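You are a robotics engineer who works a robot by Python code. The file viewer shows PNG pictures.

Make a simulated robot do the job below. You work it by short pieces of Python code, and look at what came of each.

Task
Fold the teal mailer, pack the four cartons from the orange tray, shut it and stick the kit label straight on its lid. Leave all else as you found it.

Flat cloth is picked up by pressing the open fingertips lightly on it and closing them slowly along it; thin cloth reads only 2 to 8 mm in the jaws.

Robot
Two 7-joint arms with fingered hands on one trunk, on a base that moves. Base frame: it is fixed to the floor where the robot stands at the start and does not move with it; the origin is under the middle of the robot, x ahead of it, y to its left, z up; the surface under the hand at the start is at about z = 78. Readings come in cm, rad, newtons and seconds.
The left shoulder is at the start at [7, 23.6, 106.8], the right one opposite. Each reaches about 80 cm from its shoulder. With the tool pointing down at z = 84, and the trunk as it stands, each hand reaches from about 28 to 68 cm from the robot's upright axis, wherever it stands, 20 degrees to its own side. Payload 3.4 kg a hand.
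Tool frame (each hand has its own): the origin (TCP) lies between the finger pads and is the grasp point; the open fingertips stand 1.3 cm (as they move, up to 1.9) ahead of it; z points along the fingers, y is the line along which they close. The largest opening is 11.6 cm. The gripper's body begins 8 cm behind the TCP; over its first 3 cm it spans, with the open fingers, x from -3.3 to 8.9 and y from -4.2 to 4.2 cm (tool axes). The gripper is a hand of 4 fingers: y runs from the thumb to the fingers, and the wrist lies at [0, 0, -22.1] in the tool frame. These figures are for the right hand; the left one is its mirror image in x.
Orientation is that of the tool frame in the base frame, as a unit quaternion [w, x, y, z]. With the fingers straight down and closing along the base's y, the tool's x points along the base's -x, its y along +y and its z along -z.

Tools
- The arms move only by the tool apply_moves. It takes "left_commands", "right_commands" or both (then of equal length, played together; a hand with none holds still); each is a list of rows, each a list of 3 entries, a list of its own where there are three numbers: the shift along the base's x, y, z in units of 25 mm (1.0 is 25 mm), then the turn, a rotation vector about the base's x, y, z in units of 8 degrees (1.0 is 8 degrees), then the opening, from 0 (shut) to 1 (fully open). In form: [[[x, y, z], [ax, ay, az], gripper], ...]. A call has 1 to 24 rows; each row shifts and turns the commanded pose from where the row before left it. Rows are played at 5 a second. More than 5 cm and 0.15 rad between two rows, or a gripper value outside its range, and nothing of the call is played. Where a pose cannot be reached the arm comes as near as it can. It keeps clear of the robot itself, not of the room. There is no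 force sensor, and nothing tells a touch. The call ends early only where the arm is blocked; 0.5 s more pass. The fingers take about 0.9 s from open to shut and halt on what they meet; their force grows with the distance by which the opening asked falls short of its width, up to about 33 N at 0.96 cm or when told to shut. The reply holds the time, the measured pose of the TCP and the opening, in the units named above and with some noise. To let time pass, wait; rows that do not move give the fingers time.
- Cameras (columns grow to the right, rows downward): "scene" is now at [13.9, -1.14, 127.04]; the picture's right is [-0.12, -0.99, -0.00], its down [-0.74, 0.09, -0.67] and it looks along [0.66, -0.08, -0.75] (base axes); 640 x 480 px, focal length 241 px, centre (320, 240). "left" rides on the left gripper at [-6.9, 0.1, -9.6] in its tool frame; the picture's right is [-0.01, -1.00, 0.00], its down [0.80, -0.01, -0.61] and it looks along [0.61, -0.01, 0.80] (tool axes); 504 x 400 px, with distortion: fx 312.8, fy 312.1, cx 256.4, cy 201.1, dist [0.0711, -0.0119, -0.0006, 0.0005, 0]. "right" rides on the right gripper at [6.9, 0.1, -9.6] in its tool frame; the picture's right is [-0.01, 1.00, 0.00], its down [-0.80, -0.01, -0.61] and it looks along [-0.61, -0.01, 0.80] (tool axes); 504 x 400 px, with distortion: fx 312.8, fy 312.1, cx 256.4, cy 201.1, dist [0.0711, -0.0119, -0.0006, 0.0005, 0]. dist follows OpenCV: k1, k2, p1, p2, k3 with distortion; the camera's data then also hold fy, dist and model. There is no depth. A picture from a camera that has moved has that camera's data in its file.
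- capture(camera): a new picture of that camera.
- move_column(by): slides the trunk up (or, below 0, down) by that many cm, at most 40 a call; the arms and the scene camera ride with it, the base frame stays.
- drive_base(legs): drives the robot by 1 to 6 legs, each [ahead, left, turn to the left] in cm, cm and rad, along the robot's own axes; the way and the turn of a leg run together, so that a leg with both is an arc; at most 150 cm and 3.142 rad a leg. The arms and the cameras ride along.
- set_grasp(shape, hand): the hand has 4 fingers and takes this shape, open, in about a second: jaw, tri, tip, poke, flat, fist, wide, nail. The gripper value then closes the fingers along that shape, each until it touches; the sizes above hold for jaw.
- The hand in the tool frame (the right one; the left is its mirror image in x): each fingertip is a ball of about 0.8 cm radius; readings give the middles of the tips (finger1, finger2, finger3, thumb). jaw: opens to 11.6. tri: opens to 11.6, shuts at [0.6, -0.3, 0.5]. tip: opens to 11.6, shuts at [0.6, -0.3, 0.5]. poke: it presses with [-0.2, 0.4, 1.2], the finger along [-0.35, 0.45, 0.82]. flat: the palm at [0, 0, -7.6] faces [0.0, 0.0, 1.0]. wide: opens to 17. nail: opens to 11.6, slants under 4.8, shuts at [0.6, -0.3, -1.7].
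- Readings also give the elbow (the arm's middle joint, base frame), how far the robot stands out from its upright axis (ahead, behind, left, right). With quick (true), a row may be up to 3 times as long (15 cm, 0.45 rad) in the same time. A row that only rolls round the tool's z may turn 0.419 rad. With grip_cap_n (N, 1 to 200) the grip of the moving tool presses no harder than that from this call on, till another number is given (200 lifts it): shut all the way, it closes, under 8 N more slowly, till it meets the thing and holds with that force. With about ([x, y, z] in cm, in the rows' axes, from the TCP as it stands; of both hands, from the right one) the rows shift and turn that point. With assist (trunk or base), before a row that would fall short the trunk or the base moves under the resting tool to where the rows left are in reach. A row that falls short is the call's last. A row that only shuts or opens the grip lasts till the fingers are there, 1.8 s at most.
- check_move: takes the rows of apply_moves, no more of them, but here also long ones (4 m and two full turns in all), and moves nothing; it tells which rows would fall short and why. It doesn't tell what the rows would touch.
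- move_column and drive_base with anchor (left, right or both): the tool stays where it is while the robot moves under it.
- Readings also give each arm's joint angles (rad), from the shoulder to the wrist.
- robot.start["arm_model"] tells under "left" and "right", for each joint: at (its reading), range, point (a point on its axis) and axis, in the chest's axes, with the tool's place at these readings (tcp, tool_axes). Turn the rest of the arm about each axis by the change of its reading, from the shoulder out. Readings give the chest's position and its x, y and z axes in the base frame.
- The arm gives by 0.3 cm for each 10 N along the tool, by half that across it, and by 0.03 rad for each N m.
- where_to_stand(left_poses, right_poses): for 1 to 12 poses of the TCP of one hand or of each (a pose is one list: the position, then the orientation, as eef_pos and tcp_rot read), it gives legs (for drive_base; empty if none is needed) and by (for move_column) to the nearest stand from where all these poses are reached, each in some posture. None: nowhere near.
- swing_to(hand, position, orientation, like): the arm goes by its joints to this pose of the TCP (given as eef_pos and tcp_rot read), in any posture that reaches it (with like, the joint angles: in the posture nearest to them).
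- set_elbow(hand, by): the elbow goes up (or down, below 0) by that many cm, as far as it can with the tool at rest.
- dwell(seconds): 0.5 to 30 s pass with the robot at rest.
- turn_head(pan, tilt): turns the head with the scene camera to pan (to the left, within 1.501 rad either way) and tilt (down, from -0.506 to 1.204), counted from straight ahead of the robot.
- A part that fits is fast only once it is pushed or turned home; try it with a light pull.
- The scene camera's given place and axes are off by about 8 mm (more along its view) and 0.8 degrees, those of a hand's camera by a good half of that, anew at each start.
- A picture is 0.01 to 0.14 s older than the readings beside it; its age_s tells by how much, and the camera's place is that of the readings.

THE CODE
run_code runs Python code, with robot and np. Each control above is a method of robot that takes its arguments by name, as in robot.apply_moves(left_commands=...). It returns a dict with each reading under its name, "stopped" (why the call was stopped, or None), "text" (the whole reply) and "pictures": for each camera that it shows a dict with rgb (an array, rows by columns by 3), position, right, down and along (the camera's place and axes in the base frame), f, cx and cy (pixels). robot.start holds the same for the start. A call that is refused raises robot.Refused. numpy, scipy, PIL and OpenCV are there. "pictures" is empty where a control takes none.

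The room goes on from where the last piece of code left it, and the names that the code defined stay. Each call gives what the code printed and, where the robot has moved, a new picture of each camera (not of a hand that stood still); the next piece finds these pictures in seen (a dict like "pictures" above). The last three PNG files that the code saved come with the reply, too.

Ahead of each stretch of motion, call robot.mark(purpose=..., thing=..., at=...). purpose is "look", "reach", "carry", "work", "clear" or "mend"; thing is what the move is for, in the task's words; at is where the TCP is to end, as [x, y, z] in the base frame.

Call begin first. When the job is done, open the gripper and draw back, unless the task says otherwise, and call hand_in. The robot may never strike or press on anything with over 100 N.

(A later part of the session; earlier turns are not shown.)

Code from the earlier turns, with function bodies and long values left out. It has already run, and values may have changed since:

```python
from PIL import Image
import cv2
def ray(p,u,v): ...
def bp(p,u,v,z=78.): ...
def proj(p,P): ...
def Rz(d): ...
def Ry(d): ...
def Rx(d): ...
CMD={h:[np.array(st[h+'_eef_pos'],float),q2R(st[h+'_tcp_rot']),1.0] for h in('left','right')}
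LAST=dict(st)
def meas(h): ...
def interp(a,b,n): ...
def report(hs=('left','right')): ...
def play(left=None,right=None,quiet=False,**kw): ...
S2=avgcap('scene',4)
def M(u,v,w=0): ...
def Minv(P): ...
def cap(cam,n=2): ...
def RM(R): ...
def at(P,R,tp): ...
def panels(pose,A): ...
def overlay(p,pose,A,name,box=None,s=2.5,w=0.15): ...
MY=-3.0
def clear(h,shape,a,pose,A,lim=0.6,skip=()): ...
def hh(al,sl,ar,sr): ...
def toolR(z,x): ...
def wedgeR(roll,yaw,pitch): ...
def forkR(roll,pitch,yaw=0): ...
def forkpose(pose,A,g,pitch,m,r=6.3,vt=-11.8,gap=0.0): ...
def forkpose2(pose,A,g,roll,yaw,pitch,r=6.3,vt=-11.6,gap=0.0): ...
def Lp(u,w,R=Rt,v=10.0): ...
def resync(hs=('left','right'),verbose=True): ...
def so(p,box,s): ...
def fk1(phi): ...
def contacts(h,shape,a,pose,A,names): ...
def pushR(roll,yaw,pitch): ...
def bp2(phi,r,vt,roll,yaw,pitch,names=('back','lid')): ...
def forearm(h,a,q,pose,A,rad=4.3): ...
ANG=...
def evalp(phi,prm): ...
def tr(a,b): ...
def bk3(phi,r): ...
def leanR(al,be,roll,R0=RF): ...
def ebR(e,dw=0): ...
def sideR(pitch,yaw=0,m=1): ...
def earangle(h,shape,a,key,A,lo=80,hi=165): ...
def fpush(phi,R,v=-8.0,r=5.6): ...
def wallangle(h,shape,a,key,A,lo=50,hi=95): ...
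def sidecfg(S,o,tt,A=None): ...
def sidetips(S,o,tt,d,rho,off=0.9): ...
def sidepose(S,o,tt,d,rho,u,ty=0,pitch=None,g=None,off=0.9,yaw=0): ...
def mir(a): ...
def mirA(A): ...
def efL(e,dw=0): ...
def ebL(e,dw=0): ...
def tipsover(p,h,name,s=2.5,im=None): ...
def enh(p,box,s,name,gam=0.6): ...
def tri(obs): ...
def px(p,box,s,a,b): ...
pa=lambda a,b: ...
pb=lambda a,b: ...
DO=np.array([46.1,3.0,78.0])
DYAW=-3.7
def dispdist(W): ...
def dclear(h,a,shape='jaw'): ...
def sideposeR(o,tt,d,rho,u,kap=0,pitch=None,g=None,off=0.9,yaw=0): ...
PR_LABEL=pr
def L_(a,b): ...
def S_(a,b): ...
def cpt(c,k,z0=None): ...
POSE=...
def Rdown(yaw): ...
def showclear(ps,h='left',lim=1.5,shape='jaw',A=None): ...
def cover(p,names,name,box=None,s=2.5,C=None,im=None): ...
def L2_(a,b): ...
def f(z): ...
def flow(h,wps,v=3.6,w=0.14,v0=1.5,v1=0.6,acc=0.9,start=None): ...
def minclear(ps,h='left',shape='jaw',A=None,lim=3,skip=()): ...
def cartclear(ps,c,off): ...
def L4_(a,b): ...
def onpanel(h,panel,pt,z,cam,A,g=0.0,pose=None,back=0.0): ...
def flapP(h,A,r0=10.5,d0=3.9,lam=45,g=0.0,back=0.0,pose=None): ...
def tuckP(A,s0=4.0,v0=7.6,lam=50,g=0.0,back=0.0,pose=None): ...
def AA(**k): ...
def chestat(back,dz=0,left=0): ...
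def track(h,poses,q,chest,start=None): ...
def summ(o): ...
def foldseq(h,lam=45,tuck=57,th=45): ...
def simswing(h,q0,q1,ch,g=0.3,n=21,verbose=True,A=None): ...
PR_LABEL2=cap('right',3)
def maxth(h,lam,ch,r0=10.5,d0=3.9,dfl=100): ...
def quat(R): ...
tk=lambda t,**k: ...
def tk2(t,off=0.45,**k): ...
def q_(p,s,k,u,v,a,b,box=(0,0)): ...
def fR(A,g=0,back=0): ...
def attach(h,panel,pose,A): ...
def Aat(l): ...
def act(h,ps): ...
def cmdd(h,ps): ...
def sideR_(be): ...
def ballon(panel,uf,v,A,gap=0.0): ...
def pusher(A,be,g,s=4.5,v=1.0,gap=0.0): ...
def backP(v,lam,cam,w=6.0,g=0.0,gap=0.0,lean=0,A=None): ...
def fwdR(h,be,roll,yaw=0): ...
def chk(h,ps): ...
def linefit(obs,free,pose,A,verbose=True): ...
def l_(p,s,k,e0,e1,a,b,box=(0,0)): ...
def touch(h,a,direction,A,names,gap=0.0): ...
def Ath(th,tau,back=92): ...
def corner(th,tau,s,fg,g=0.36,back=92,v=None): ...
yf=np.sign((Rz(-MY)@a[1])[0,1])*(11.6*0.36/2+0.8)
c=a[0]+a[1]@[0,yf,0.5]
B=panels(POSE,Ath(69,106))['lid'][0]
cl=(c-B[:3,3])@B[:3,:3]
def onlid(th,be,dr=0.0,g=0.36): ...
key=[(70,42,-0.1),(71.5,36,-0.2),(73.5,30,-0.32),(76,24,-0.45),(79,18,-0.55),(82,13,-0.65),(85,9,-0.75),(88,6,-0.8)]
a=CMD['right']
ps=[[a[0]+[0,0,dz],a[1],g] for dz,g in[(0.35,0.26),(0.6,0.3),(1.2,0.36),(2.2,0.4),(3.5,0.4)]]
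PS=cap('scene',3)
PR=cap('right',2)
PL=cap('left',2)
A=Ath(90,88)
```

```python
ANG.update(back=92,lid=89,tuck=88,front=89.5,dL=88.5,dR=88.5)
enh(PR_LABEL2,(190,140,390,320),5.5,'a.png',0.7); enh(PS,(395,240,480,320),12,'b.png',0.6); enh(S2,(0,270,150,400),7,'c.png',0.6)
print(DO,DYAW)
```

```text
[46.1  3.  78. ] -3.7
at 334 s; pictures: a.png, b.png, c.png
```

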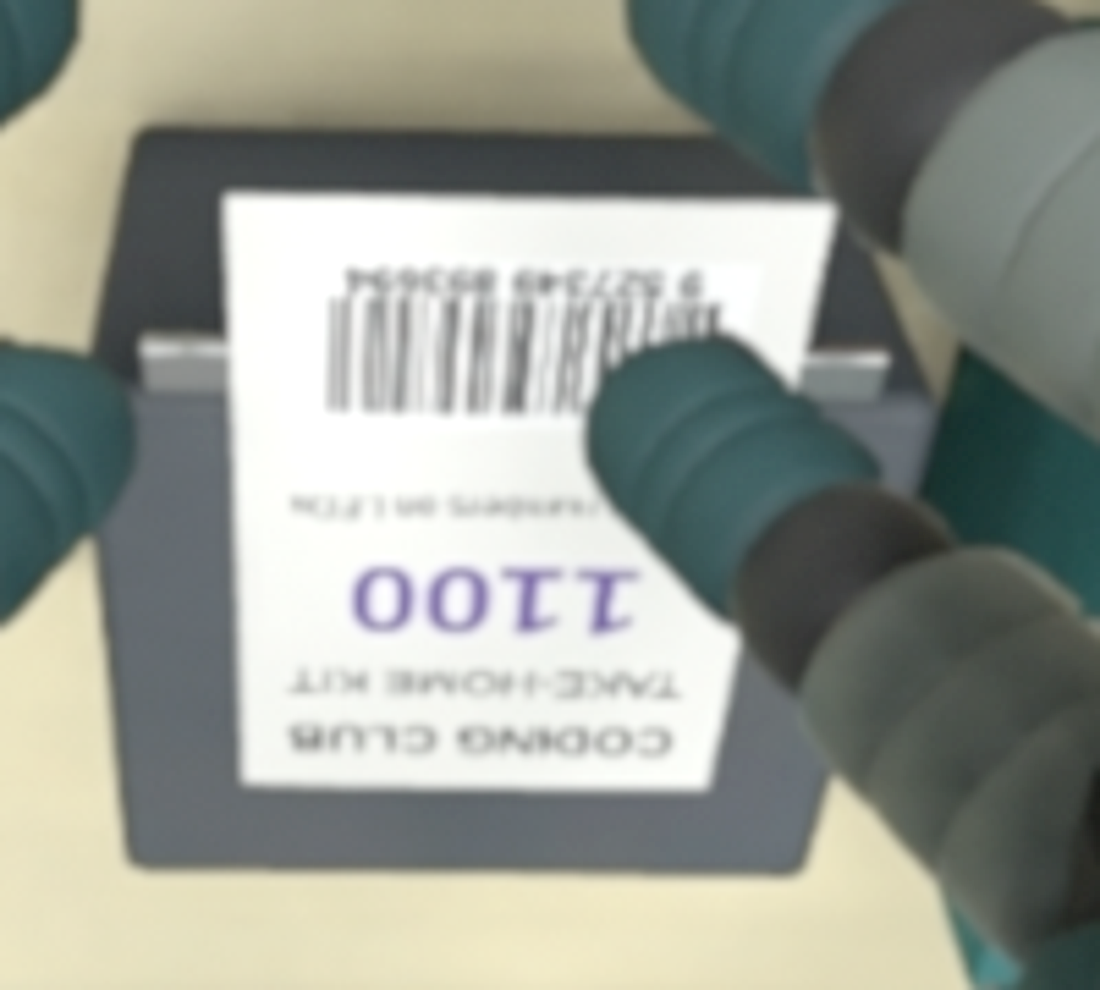

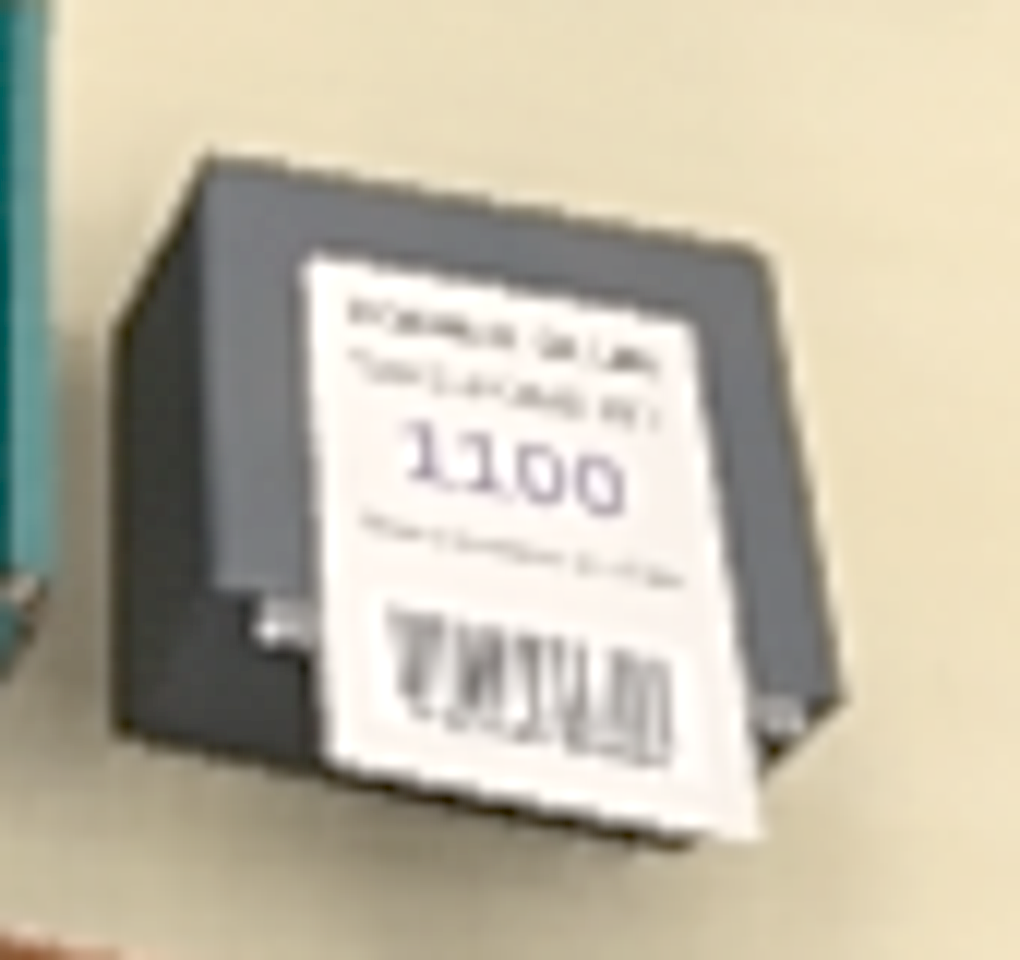

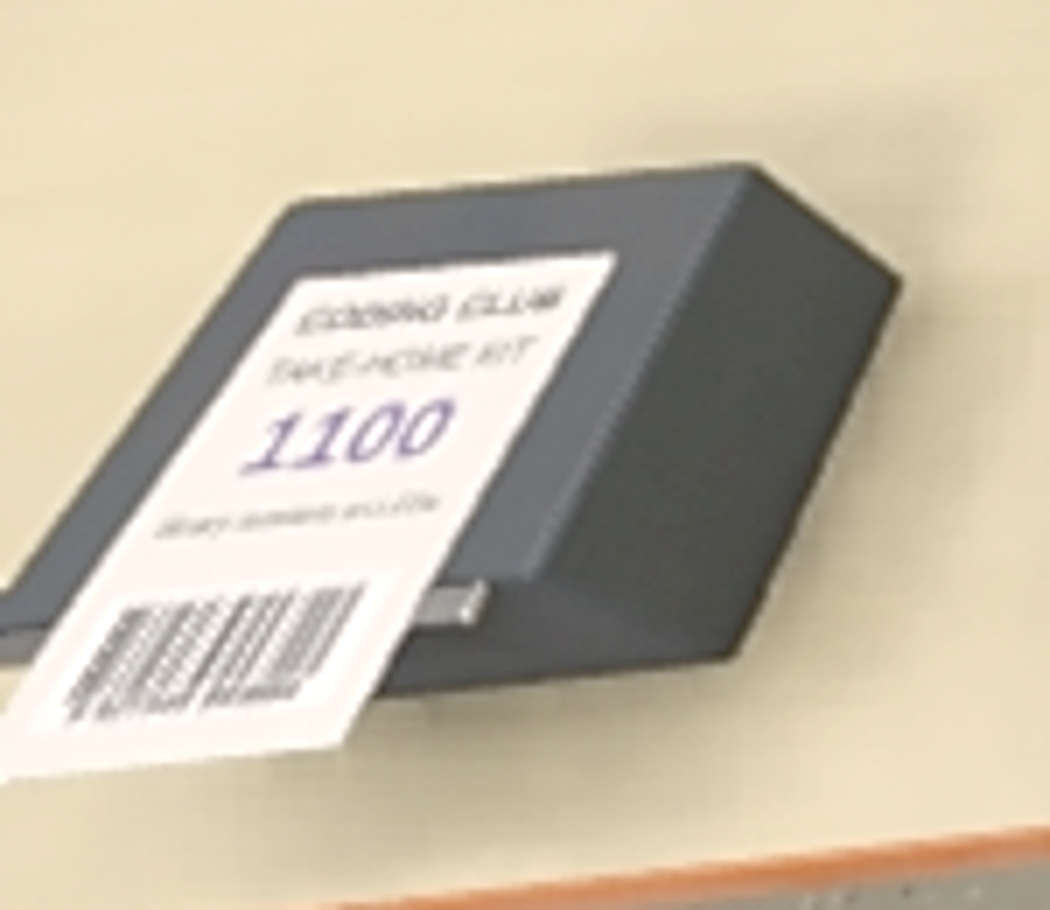

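```python
b1=(190,140,390,320); b2=(395,240,480,320)
cor={'NR':((221,191),(763,838)),'NL':((839,201),(325,757)),'FR':((243,785),(691,324)),'FL':((709,789),(302,257))}
LAB={}
for k,(a,b) in cor.items():
    X,res=tri([px(PR_LABEL2,b1,5.5,*a),px(PS,b2,12,*b)]); LAB[k]=bp(*px(PR_LABEL2,b1,5.5,*a),85.4); print(k,X.round(2),res,LAB[k].round(2))
print('bar',bp(*px(PR_LABEL2,b1,5.5,140,345),85.3).round(2),bp(*px(PR_LABEL2,b1,5.5,890,358),85.3).round(2),'body bottom',bp(*px(PR_LABEL2,b1,5.5,140,128),78.03).round(2))
# card: FROM ABOVE panel, homography on the box outline
im=PR_LABEL; enh(im,(170,270,310,365),8,'a.png',1.0)
```

```text
NR [46.12  5.03 85.34] [[-0.2, 1.0], [-0.1, 0.3]] [46.    5.06 85.4 ]
NL [46.52 12.86 85.41] [[-0.0, 0.0], [-0.0, 0.0]] [46.52 12.86 85.4 ]
FR [57.43  4.4  85.65] [[-0.1, 0.1], [-0.1, 0.0]] [57.73  4.38 85.4 ]
FL [58.03 12.14 85.51] [[0.2, -0.3], [0.1, -0.1]] [58.22 12.16 85.4 ]
bar [48.48  3.73 85.3 ] [49.18 13.91 85.3 ] body bottom [49.32  2.95 78.03]
at 334 s; pictures: a.png
```

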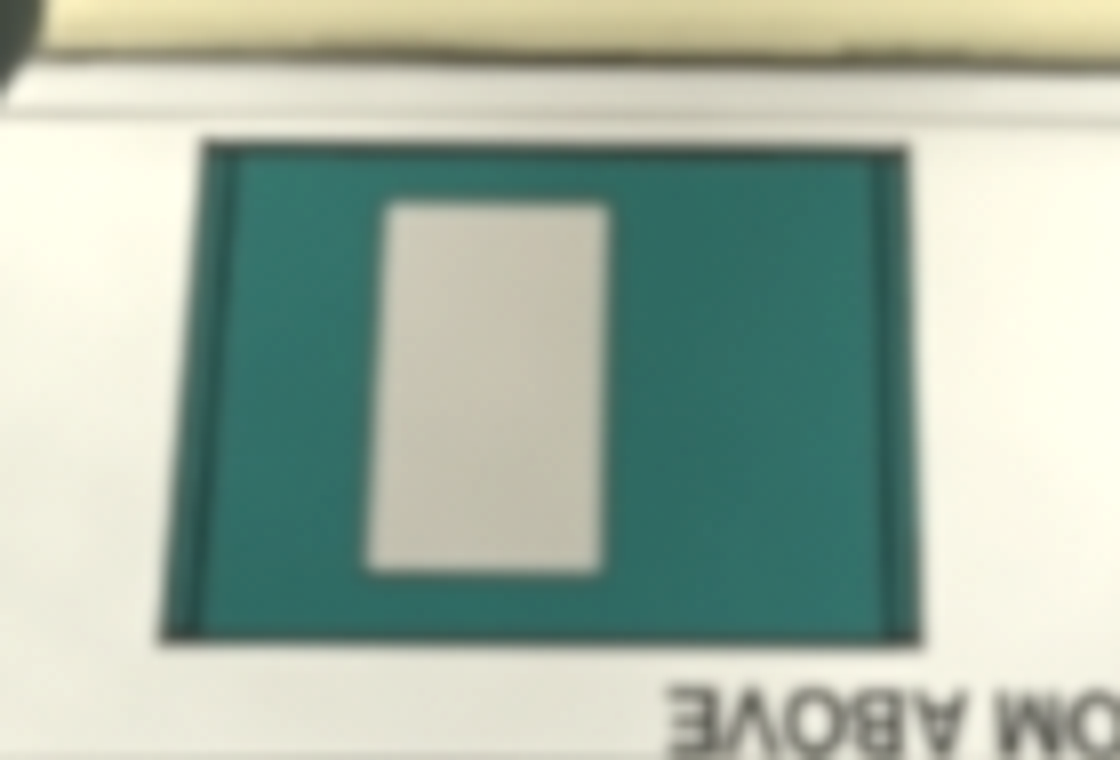

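```python
H=cv2.getPerspectiveTransform(np.float32([(202,143),(908,148),(922,646),(159,642)]),np.float32([(-7.8,-12.14),(-7.8,12.14),(7.8,12.14),(7.8,-12.14)]))
q=cv2.perspectiveTransform(np.float32([[(386,202),(610,204),(602,574),(365,571)]]),H)[0]; print(q.round(2),q.mean(0).round(2))
LYAW=-3.5; LN=np.array([46.3,8.95,85.4])   # middle of the near edge
def labR(be,yaw=LYAW):
    b=np.radians(be); return Rz(yaw)@toolR([np.sin(b),0,-np.cos(b)],[0,-1,0])
def labP(ahead,be=86,g=0.3): R=labR(be); return [at(LN+Rz(LYAW)@[ahead,0,0],R,[0,0,0.5]),R,g]
pre=labP(-1.8); grip=labP(1.35)
psR=flow('right',[([48.5,25,92],sideR_(28),0.36),([45.5,15,90.5],labR(62),0.3),(pre[0]+[-0.2,1,1.0],labR(82),0.3),pre],v=3.5,v1=0.8)
print(len(psR),minclear(psR,'right',lim=2),min(dclear('right',a) for a in psR)); print(chk('right',psR+[grip]))
def pinR(lam=0,be=0):
    return RM(Rx(-lam)@Ry(-be)@toolR([0,0,-1],[0,-1,0]))  # left hand, jaw along u, camera outside
hov=[M(5.0,0,17),pinR(8,0),0.0]; mid=interp(CMD['left'],hov,10); print(pinR(8,0).round(2))
psL=flow('left',[(CMD['left'][0]+Rz(MY)@[0.6,0.6,1.0],None,None),(M(10.8,3,12),mid[1][1],0),(M(8.5,2.5,16),mid[5][1],0),hov],v=3.0,v1=1.0)
print(len(psL),minclear(psL,'left',lim=2)); print(chk('left',psL+[[M(5,-1.9,9.3),pinR(0,0),0]]))
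n=max(len(psL),len(psR)); print(min(hh(psL[min(i,len(psL)-1)],'jaw',psR[min(i,len(psR)-1)],'jaw') for i in range(n)))
```

```text
[[-5.87 -5.71]
 [-5.85  1.92]
 [ 5.74  1.9 ]
 [ 5.69 -5.73]] [-0.07 -1.91]
11 {} (1.0, 'f++_0')
right hand would fall short: row 7 (row 7: joint 3, 4 at its end (1 is at the shoulder); short by 1.3 cm and 0.07 rad; another posture of the arm reaches the last pose; w
[[-0.04 -1.   -0.01]
 [-0.99  0.05 -0.14]
 [ 0.14  0.   -0.99]]
13 {'back': (0.54, 'f++_3', 0), 'lid': (0.54, 'f++_3', 0)}
every row is in reach
(9.9, 'box', 'f--_5')
at 334 s; pictures: scene
```

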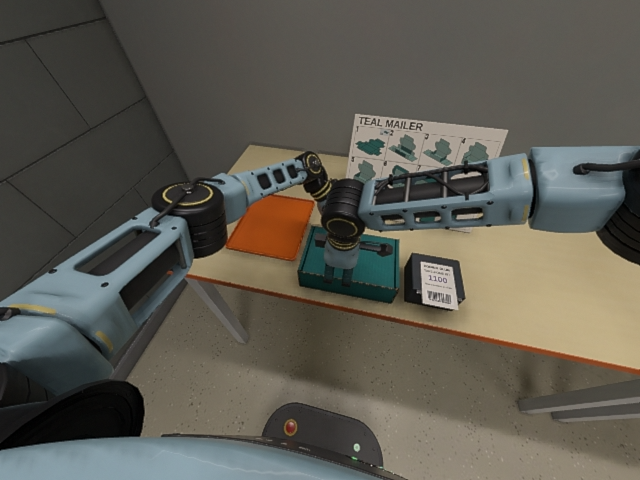

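```python
for w_ in([([48.3,29,91.3],sideR_(36),0.36),([45,22,89],labR(68),0.3),([43.8,13.5,86.2],labR(83),0.3),pre],
          [([47.5,31,91.3],sideR_(40),0.36),([44.5,25,88],labR(72),0.3),([43.8,14,85.8],labR(84),0.3),pre]):
    psR=flow('right',w_,v=3.5,v1=0.8); t=chk('right',psR+[grip]); print(len(psR),minclear(psR,'right',lim=2),min(dclear('right',a) for a in psR),t)
    if 'every' in t: break
# later part: peel, carry, lay
def labAt(farpt,tilt,yaw,be0=86,g=0.0,L=10.25):
    "label rigid in the hand; farpt = middle of its far edge"
    R0=labR(be0,0); Y=Rz(yaw)@Ry(tilt); R=Y@R0; return [at(np.array(farpt)+Y@[-L,0,0],R,[0,0,0.5]),R,g]
LF=LN+Rz(LYAW)@[11.6,0,0]
later=[labAt(LF+[-0.2,0,0.1],8,LYAW),labAt(LF+[-1,0,2.5],14,LYAW),labAt(LF+[1,9,3],18,LYAW),labAt(M(5.73,-1.9,9.5),22,MY),labAt(M(5.73,-1.9,7.8),22,MY)]
print(chk('right',psR[1::2]+[grip]+later)); print(clear('right','jaw',later[-1],POSE,ANG,1.5))
```

```text
13 {} (1.0, 'f++_0') every row is in reach
every row is in reach
{'front': (1.43, 'f++_4')}
at 334 s; pictures: scene
```

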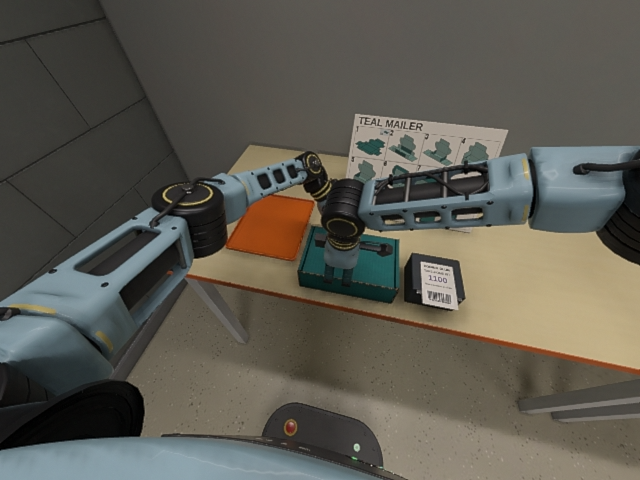

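```python
n=max(len(psL),len(psR)); print(min(hh(psL[min(i,len(psL)-1)],'jaw',psR[min(i,len(psR)-1)],'jaw') for i in range(n)))
robot.mark(purpose='reach',thing='kit label',at=grip[0].tolist())
play(left=psL,right=psR)
PS=cap('scene',3); PR=cap('right',3); PL=cap('left',3)
def labover(p,pts,name,s=2,box=None,im=None,col=(0,0,255)):
    H,W=p['rgb'].shape[:2]; box=box or (0,0,W,H)
    if im is None: im=np.array(Image.fromarray(p['rgb']).crop(box).resize((int((box[2]-box[0])*s),int((box[3]-box[1])*s)),Image.BICUBIC))
    for i in range(len(pts)):
        uv=(proj(p,np.linspace(pts[i],pts[(i+1)%len(pts)],10))-box[:2]+0.5)*s-0.5
        ok=np.isfinite(uv).all(1)&(np.abs(uv).max(1)<5000)
        if ok.sum()>1: cv2.polylines(im,[np.round(uv[ok]*8).astype(np.int32)],False,col,1,cv2.LINE_AA,3)
    Image.fromarray(im).save(name)
labover(PR,[LAB[k] for k in('NR','NL','FL','FR')],'c.png'); overlay(PL,POSE,ANG,'b.png',None,2); overlay(PS,POSE,ANG,'a.png',(270,200,490,350),5)
```

```text
(10.0, 'box', 'f--_4')
t 339.6
left pos [62.26 29.62 95.02] err [ 0.07  0.05 -0.01] rot err deg [-0.   0.1 -0. ] w 0.01 q [1.883, 0.155, -2.101, 1.126, -0.969, 1.196, 0.812] elb [41.93, 54.4, 123.83]
right pos [44.01  9.06 85.51] err [ 0.   -0.03  0.08] rot err deg [-0.1  0.  -0.2] w 3.49 q [0.148, 1.047, -1.386, 2.192, -1.26, -1.326, -1.196] elb [12.86, -15.09, 100.93]
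at 340 s; pictures: scene, right, left, c.png, b.png, a.png
```

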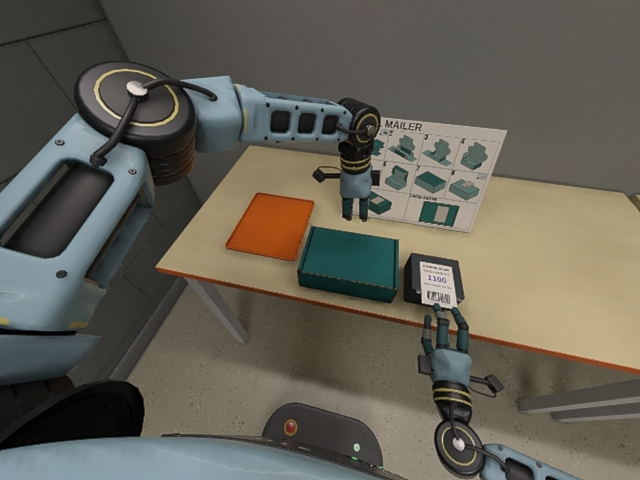

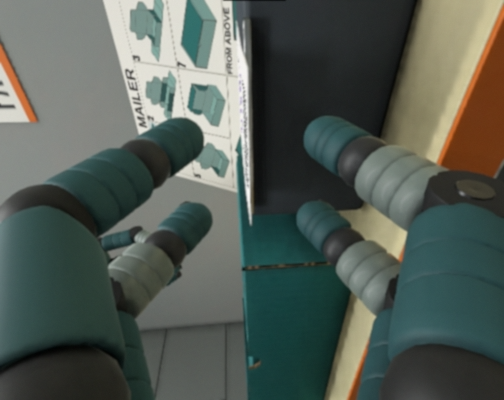

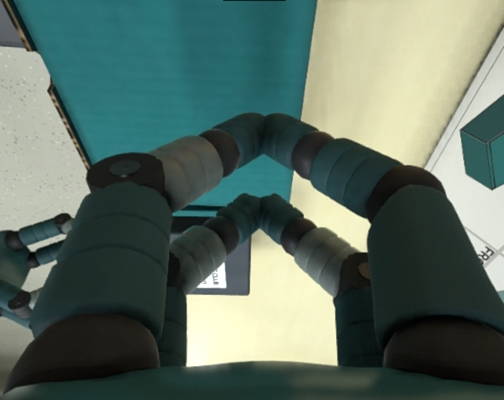

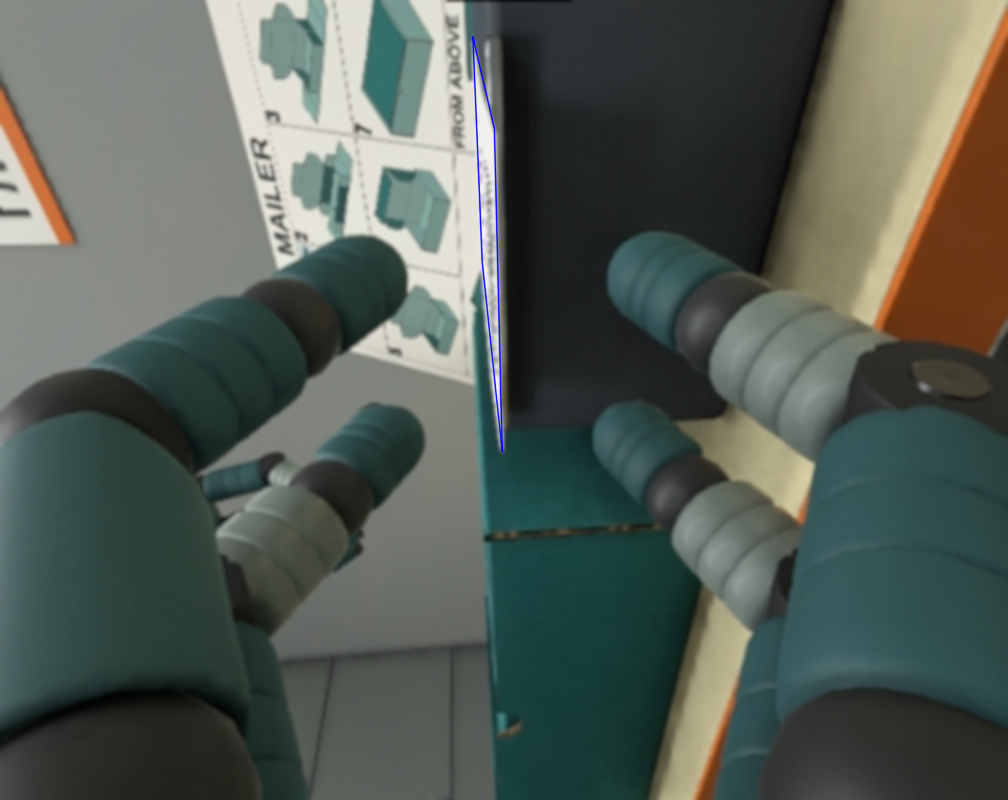

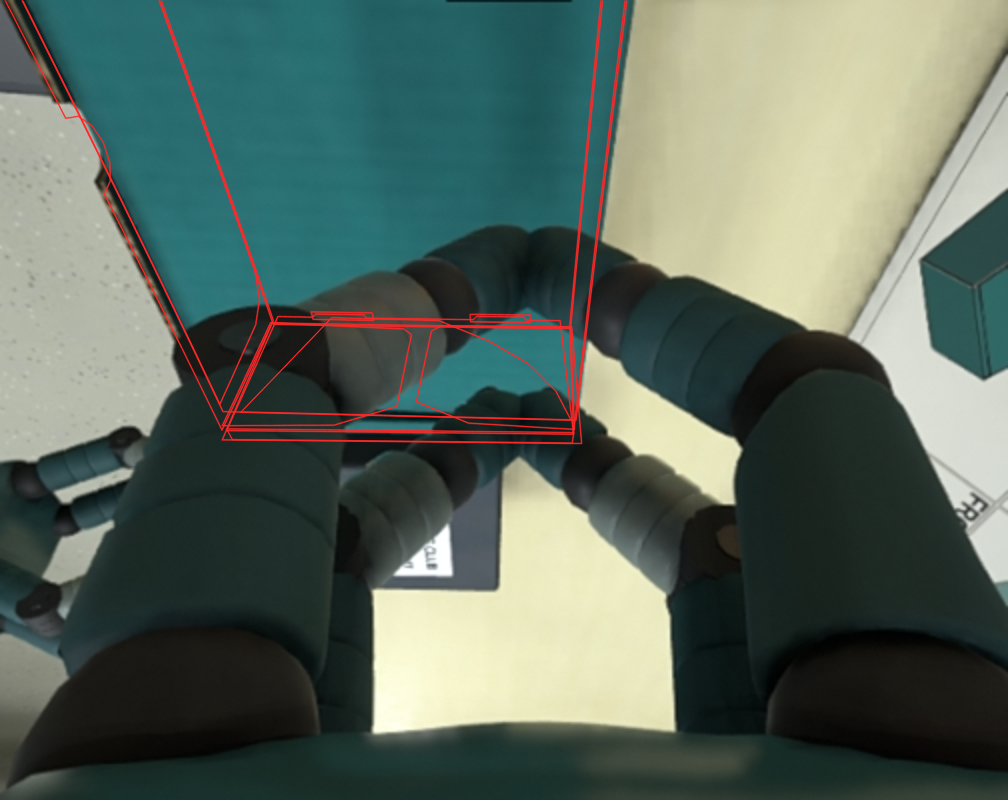

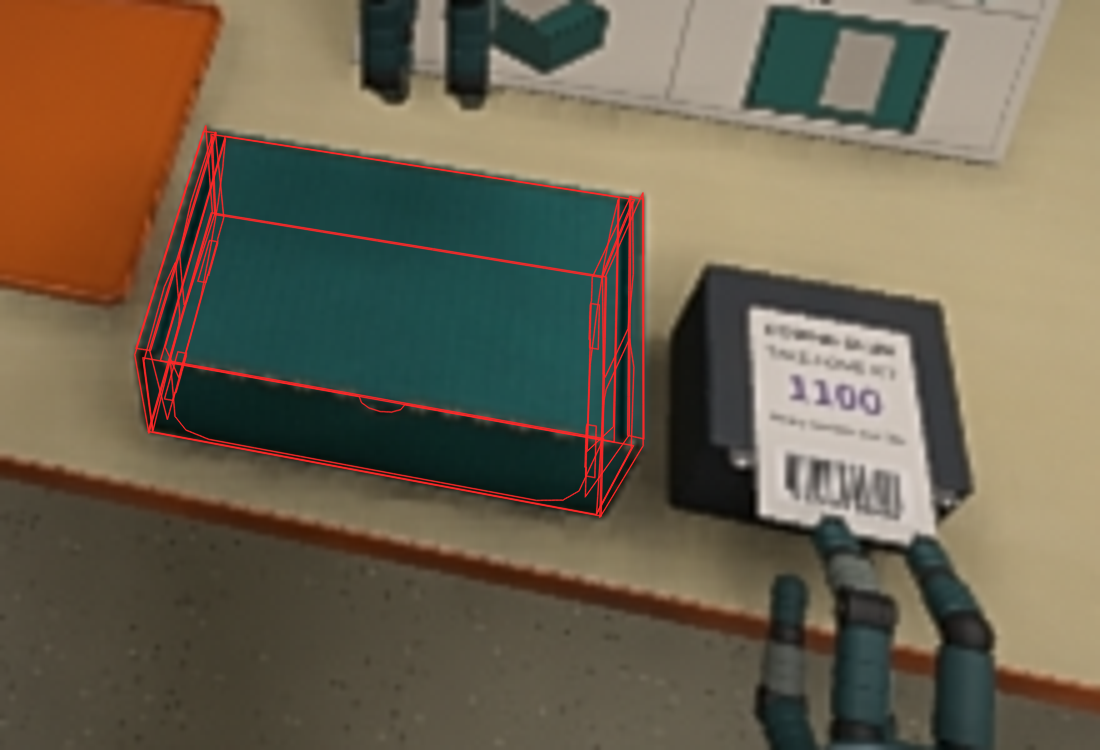

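```python
grip=labP(1.4); grip[0]=grip[0]+[0,0,-0.03]
ps=interp(CMD['right'],[grip[0],grip[1],0.2],4)+[[grip[0],grip[1],0.08],[grip[0],grip[1],0.0],[grip[0],grip[1],0.0]]
play(right=ps,grip_cap_n=15); print(LAST['right_fingertips'])
PS=cap('scene',3); PR=cap('right',3)
labover(PR,[LAB[k] for k in('NR','NL','FL','FR')],'c.png'); labover(PS,[LAB[k] for k in('NR','NL','FL','FR')],'a.png',10,(395,240,495,340))
```

```text
t 342.4
right pos [47.28  8.8  85.22] err [ 0.08 -0.09 -0.18] rot err deg [ 0.  -0.  -0.3] w 0.8 q [0.202, 1.014, -1.339, 2.14, -1.19, -1.262, -1.203] elb [14.09, -14.71, 100.47]
[[1.91, 0.42, 0.1], [-1.92, 0.47, 0.14], [-1.91, -0.74, 0.26], [1.86, -0.66, 0.18]]
at 342 s; pictures: scene, right, c.png, a.png
```

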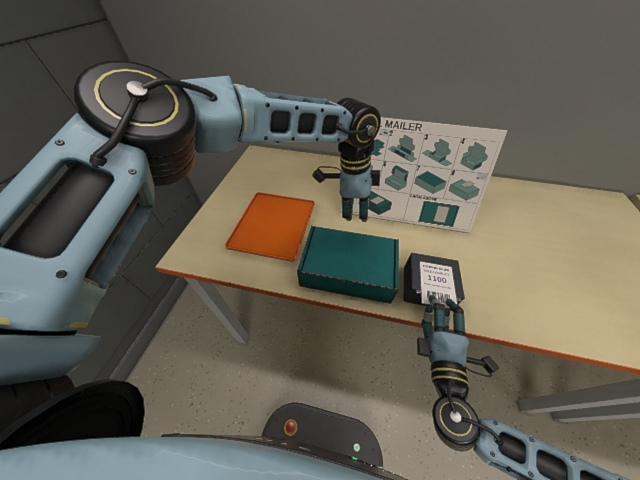

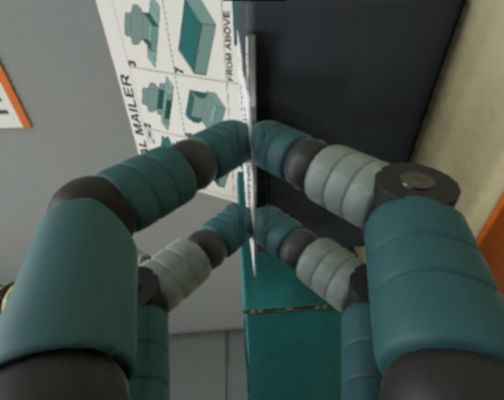

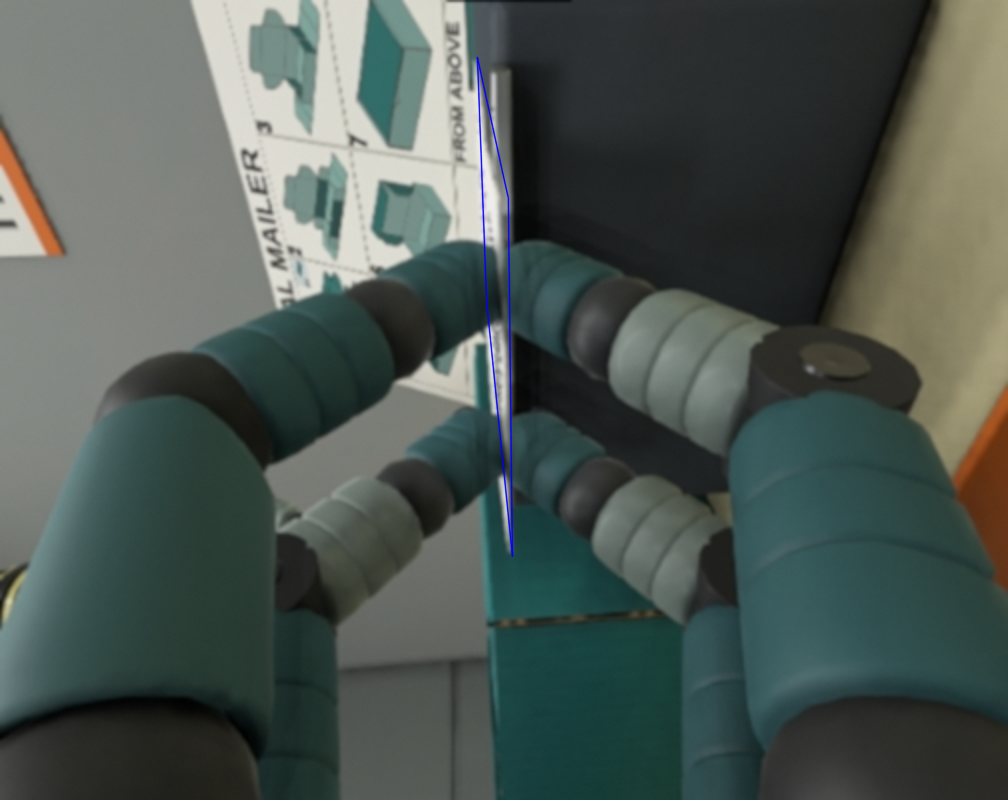

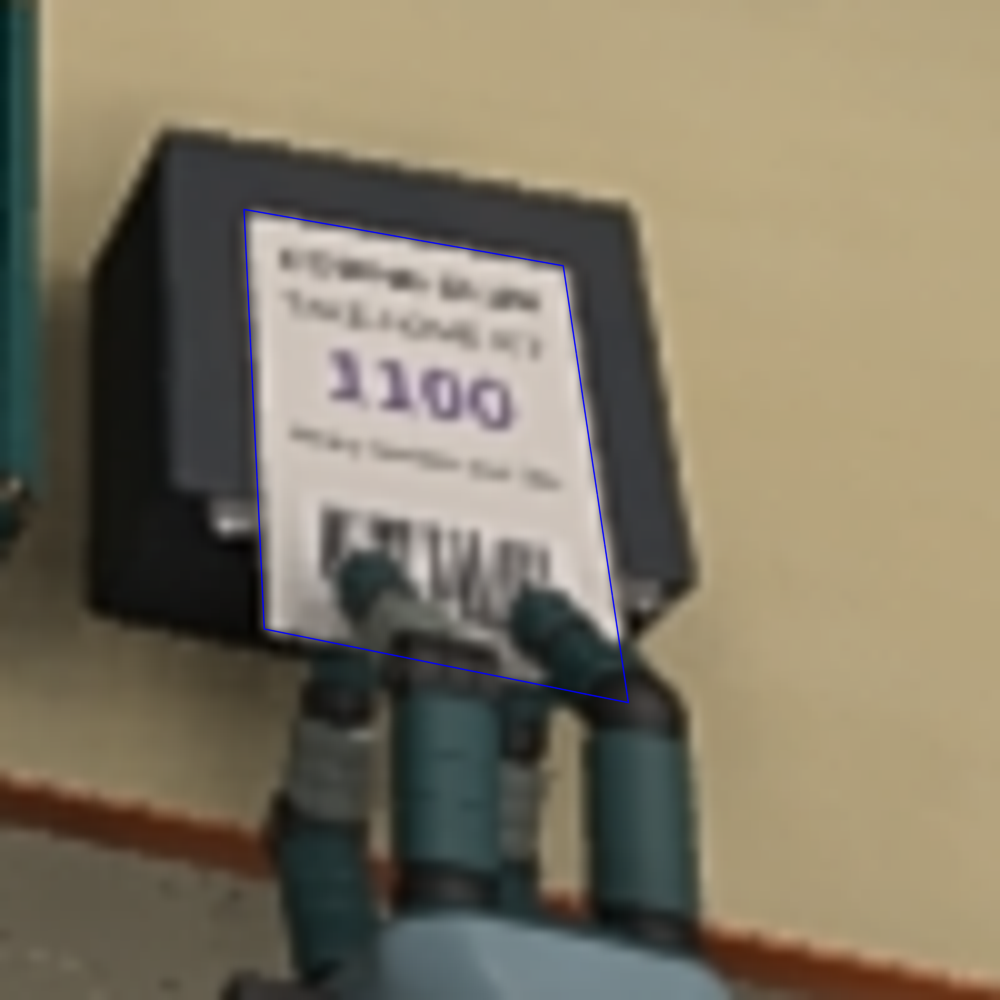

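```python
P0,R0=meas('right'); LPTS=np.array([LAB[k] for k in('NR','NL','FL','FR')]); LTOOL=(LPTS-P0)@R0; print(LTOOL.round(2))
c0=list(CMD['right']); LF=(LAB['FL']+LAB['FR'])/2
def peel(t,d=(0,0,0)):
    Y=Rz(LYAW)@Ry(t)@Rz(-LYAW); return [LF+np.array(d,float)+Y@(c0[0]-LF),Y@c0[1],0.0]
robot.mark(purpose='carry',thing='kit label',at=M(-4,-1.9,11.5).tolist())
play(right=[peel(2),peel(4.5),peel(7.5,(0,0,0.1)),peel(10,(-0.1,0,0.4))]); print(LAST['right_fingertips'])
PS=cap('scene',3); PR=cap('right',3); P,R=meas('right'); W=P+LTOOL@R.T
labover(PR,W,'c.png'); labover(PS,W,'a.png',10,(395,240,495,340))
```

```text
[[ 3.82 -0.11 -1.04]
 [-4.01 -0.11 -1.04]
 [-4.09 -0.91 10.65]
 [ 3.71 -0.92 10.69]]
t 343.8
right pos [47.22  8.94 87.73] err [-0.04  0.06  0.05] rot err deg [-0.1  0.1 -0. ] w 0.8 q [0.241, 1.114, -1.278, 2.349, -0.88, -1.227, -1.393] elb [14.17, -16.23, 103.07]
[[1.91, 0.42, 0.1], [-1.92, 0.47, 0.14], [-1.93, -0.71, 0.22], [1.86, -0.66, 0.18]]
at 344 s; pictures: scene, right, c.png, a.png
```

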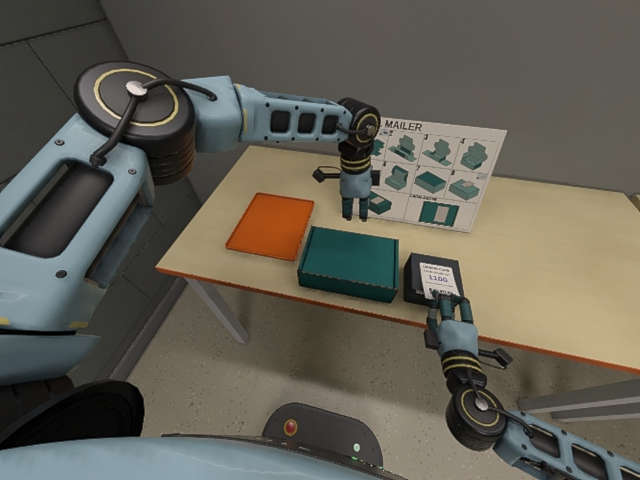

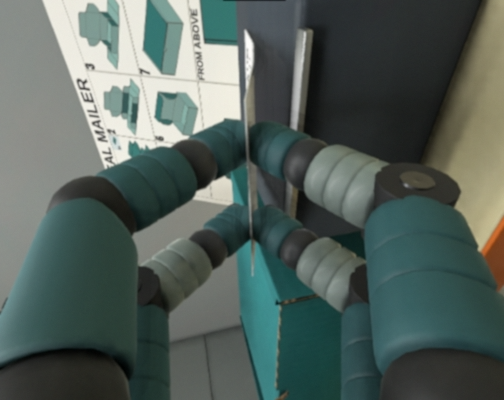

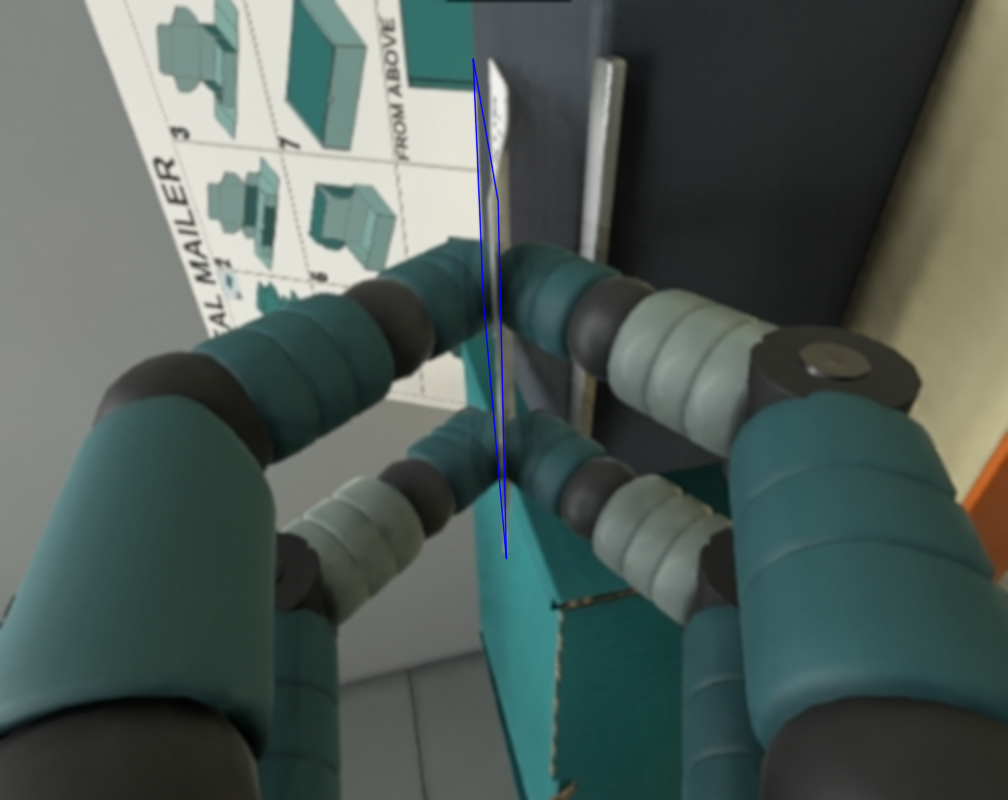

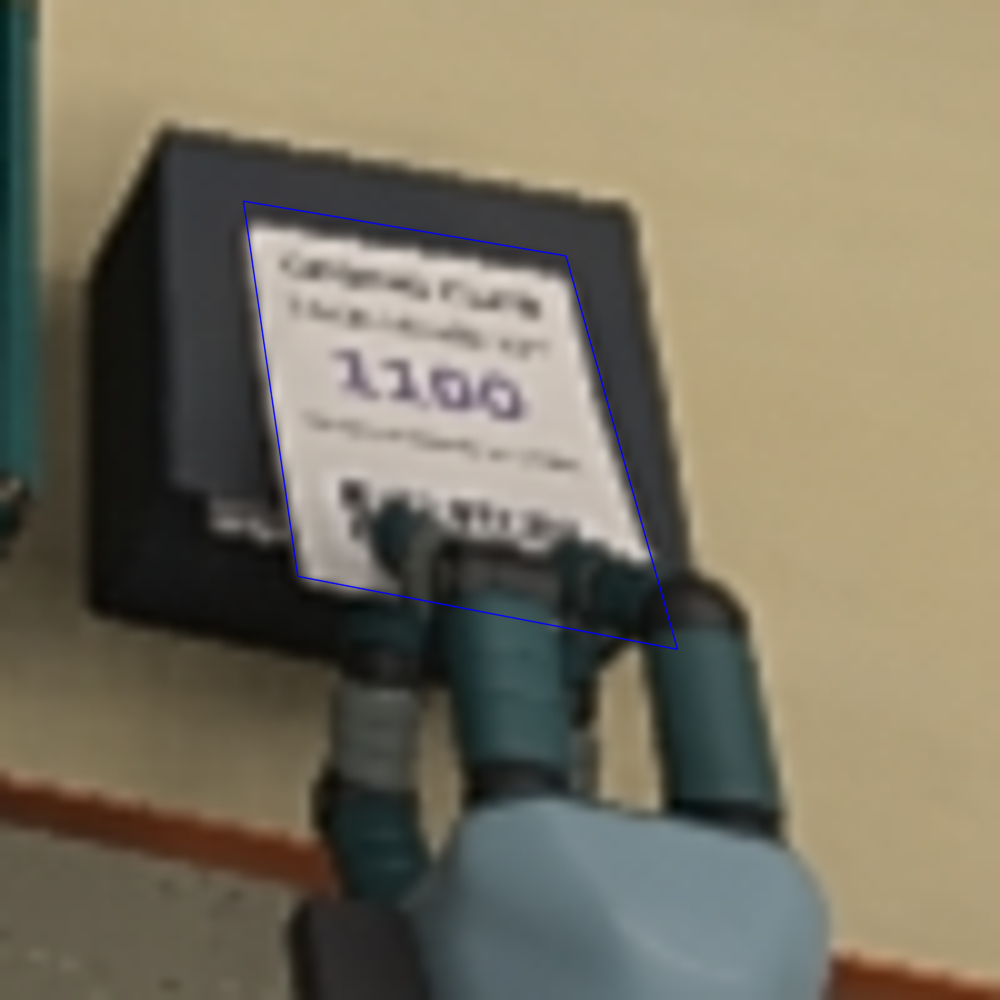

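```python
ps=[peel(10,(-0.3,0,1.3)),peel(10,(-0.4,0.2,2.6)),peel(10,(-0.3,1.0,3.8)),peel(10,(0,2.5,4.6))]; print(chk('right',ps))
play(right=ps); print(LAST['right_fingertips'])
PS=cap('scene',3); PR=cap('right',3); P,R=meas('right'); W=P+LTOOL@R.T
labover(PR,W,'c.png'); labover(PS,W,'a.png',8,(380,215,505,340))
```

```text
every row is in reach
t 345.1
right pos [47.15 11.42 91.86] err [-0.21  0.04 -0.02] rot err deg [-0.2  0.1 -0.1] w 0.8 q [0.307, 1.065, -1.272, 2.471, -0.775, -1.328, -1.553] elb [15.45, -15.79, 102.1]
[[1.91, 0.42, 0.1], [-1.92, 0.47, 0.14], [-1.93, -0.71, 0.22], [1.86, -0.66, 0.18]]
at 345 s; pictures: scene, right, c.png, a.png
```

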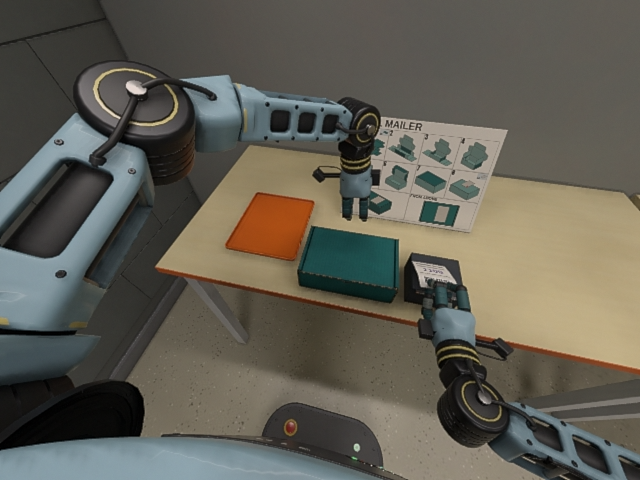

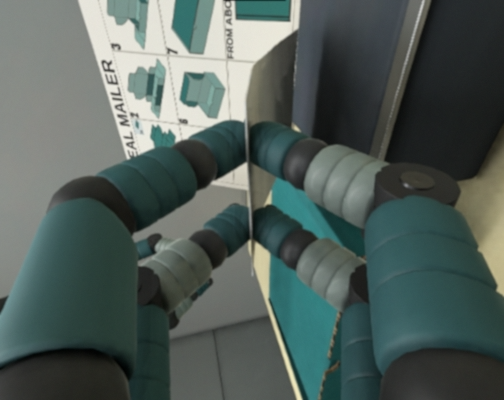

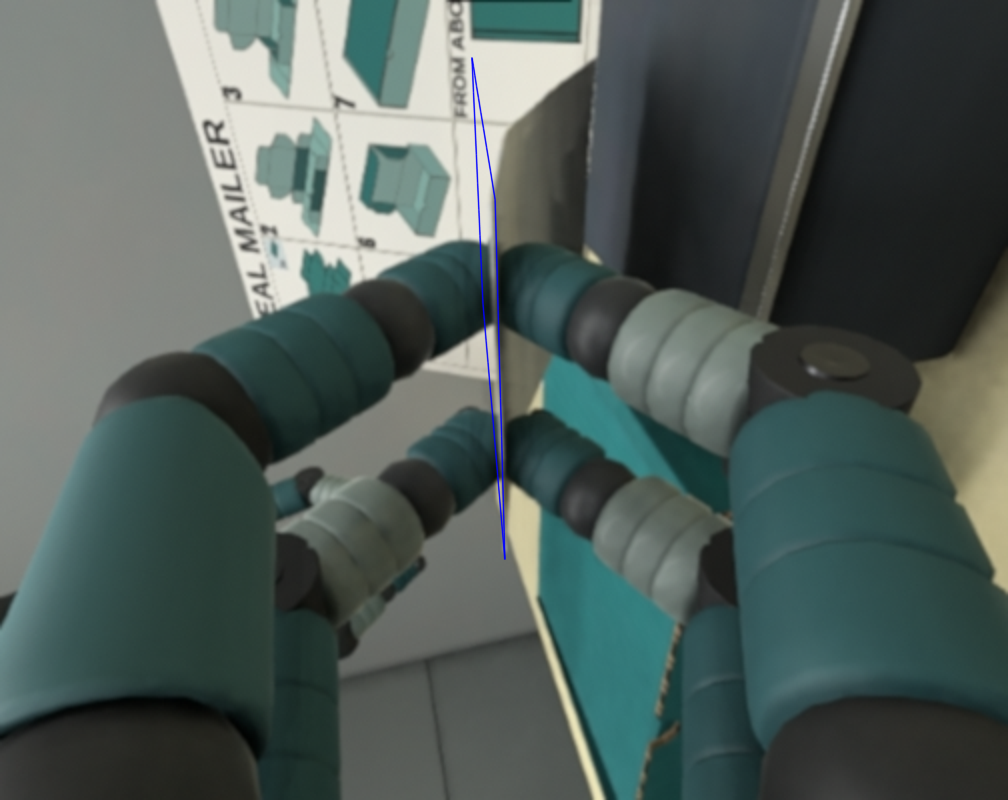

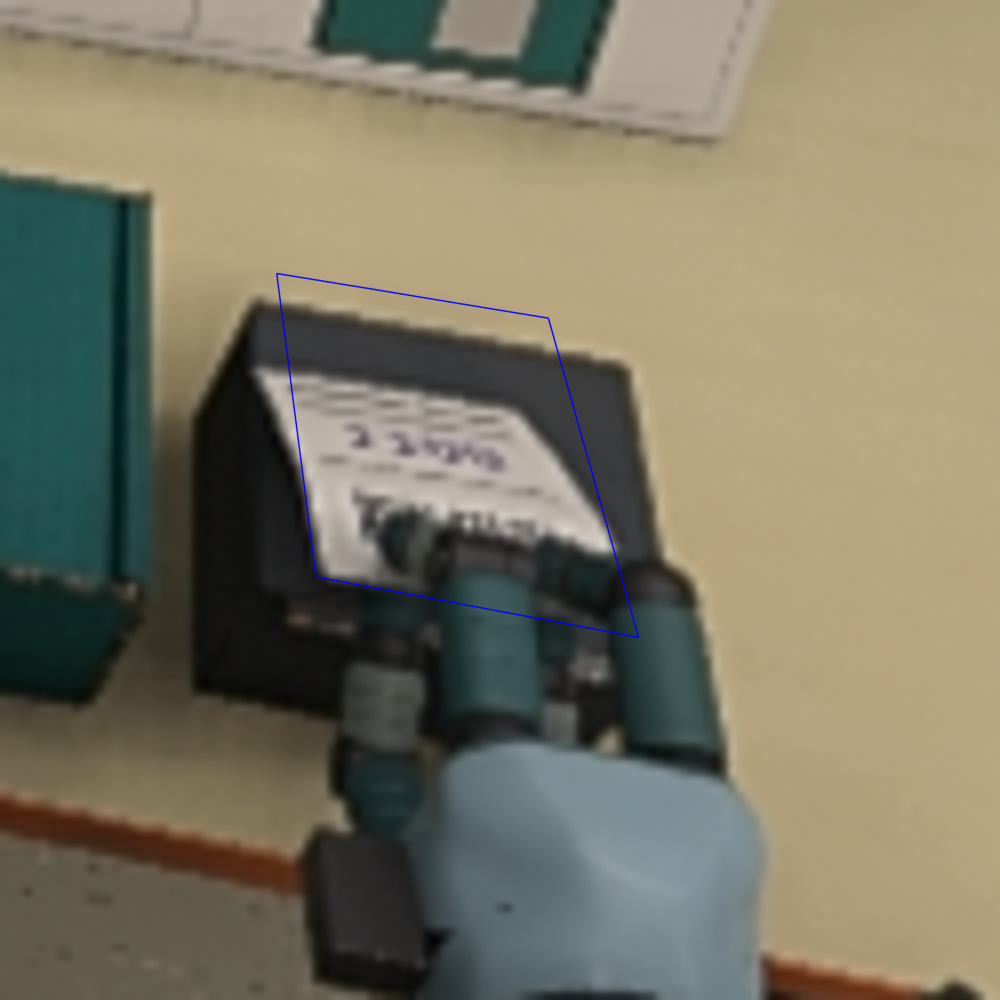

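```python
bb=(380,215,505,340)
FR,res=tri([px(PR,(0,0),2,595,60),px(PS,bb,8,512,407)]); print(FR.round(2),res,((FR-P)@R).round(2))
print('FL at same z',bp(*px(PS,bb,8,253,368),FR[2]).round(2))
# profile of the right edge: points of the silhouette on the plane tool x = 3.75
def ontoolx(p,a,b,x,P,R):
    o=(np.array(p['position'])-P)@R; d=ray(p,a,b)@R; return o+d*(x-o[0])/d[0]
for a,b in[(595,60),(560,85),(530,110),(508,133),(500,155),(494,200)]:
    q=ontoolx(*px(PR,(0,0),2,a,b),3.76,P,R); print(q.round(2),(P+R@q).round(2))
enh(PR,(220,10,320,140),8,'c.png',0.6)
```

```text
[56.38  7.09 86.91] [[-1.2, -1.6], [-0.4, 0.2]] [ 3.73  2.5  10.41]
FL at same z [56.68 14.69 86.91]
[3.76 2.49 9.75] [55.74  7.1  87.08]
[3.76 1.33 6.66] [53.04  7.28 88.96]
[3.76 0.55 4.3 ] [50.95  7.41 90.29]
[3.76 0.09 2.59] [49.4   7.51 91.16]
[ 3.76 -0.05  1.23] [48.12  7.59 91.62]
[ 3.76 -0.12 -0.91] [46.07  7.72 92.22]
at 345 s; pictures: c.png
```

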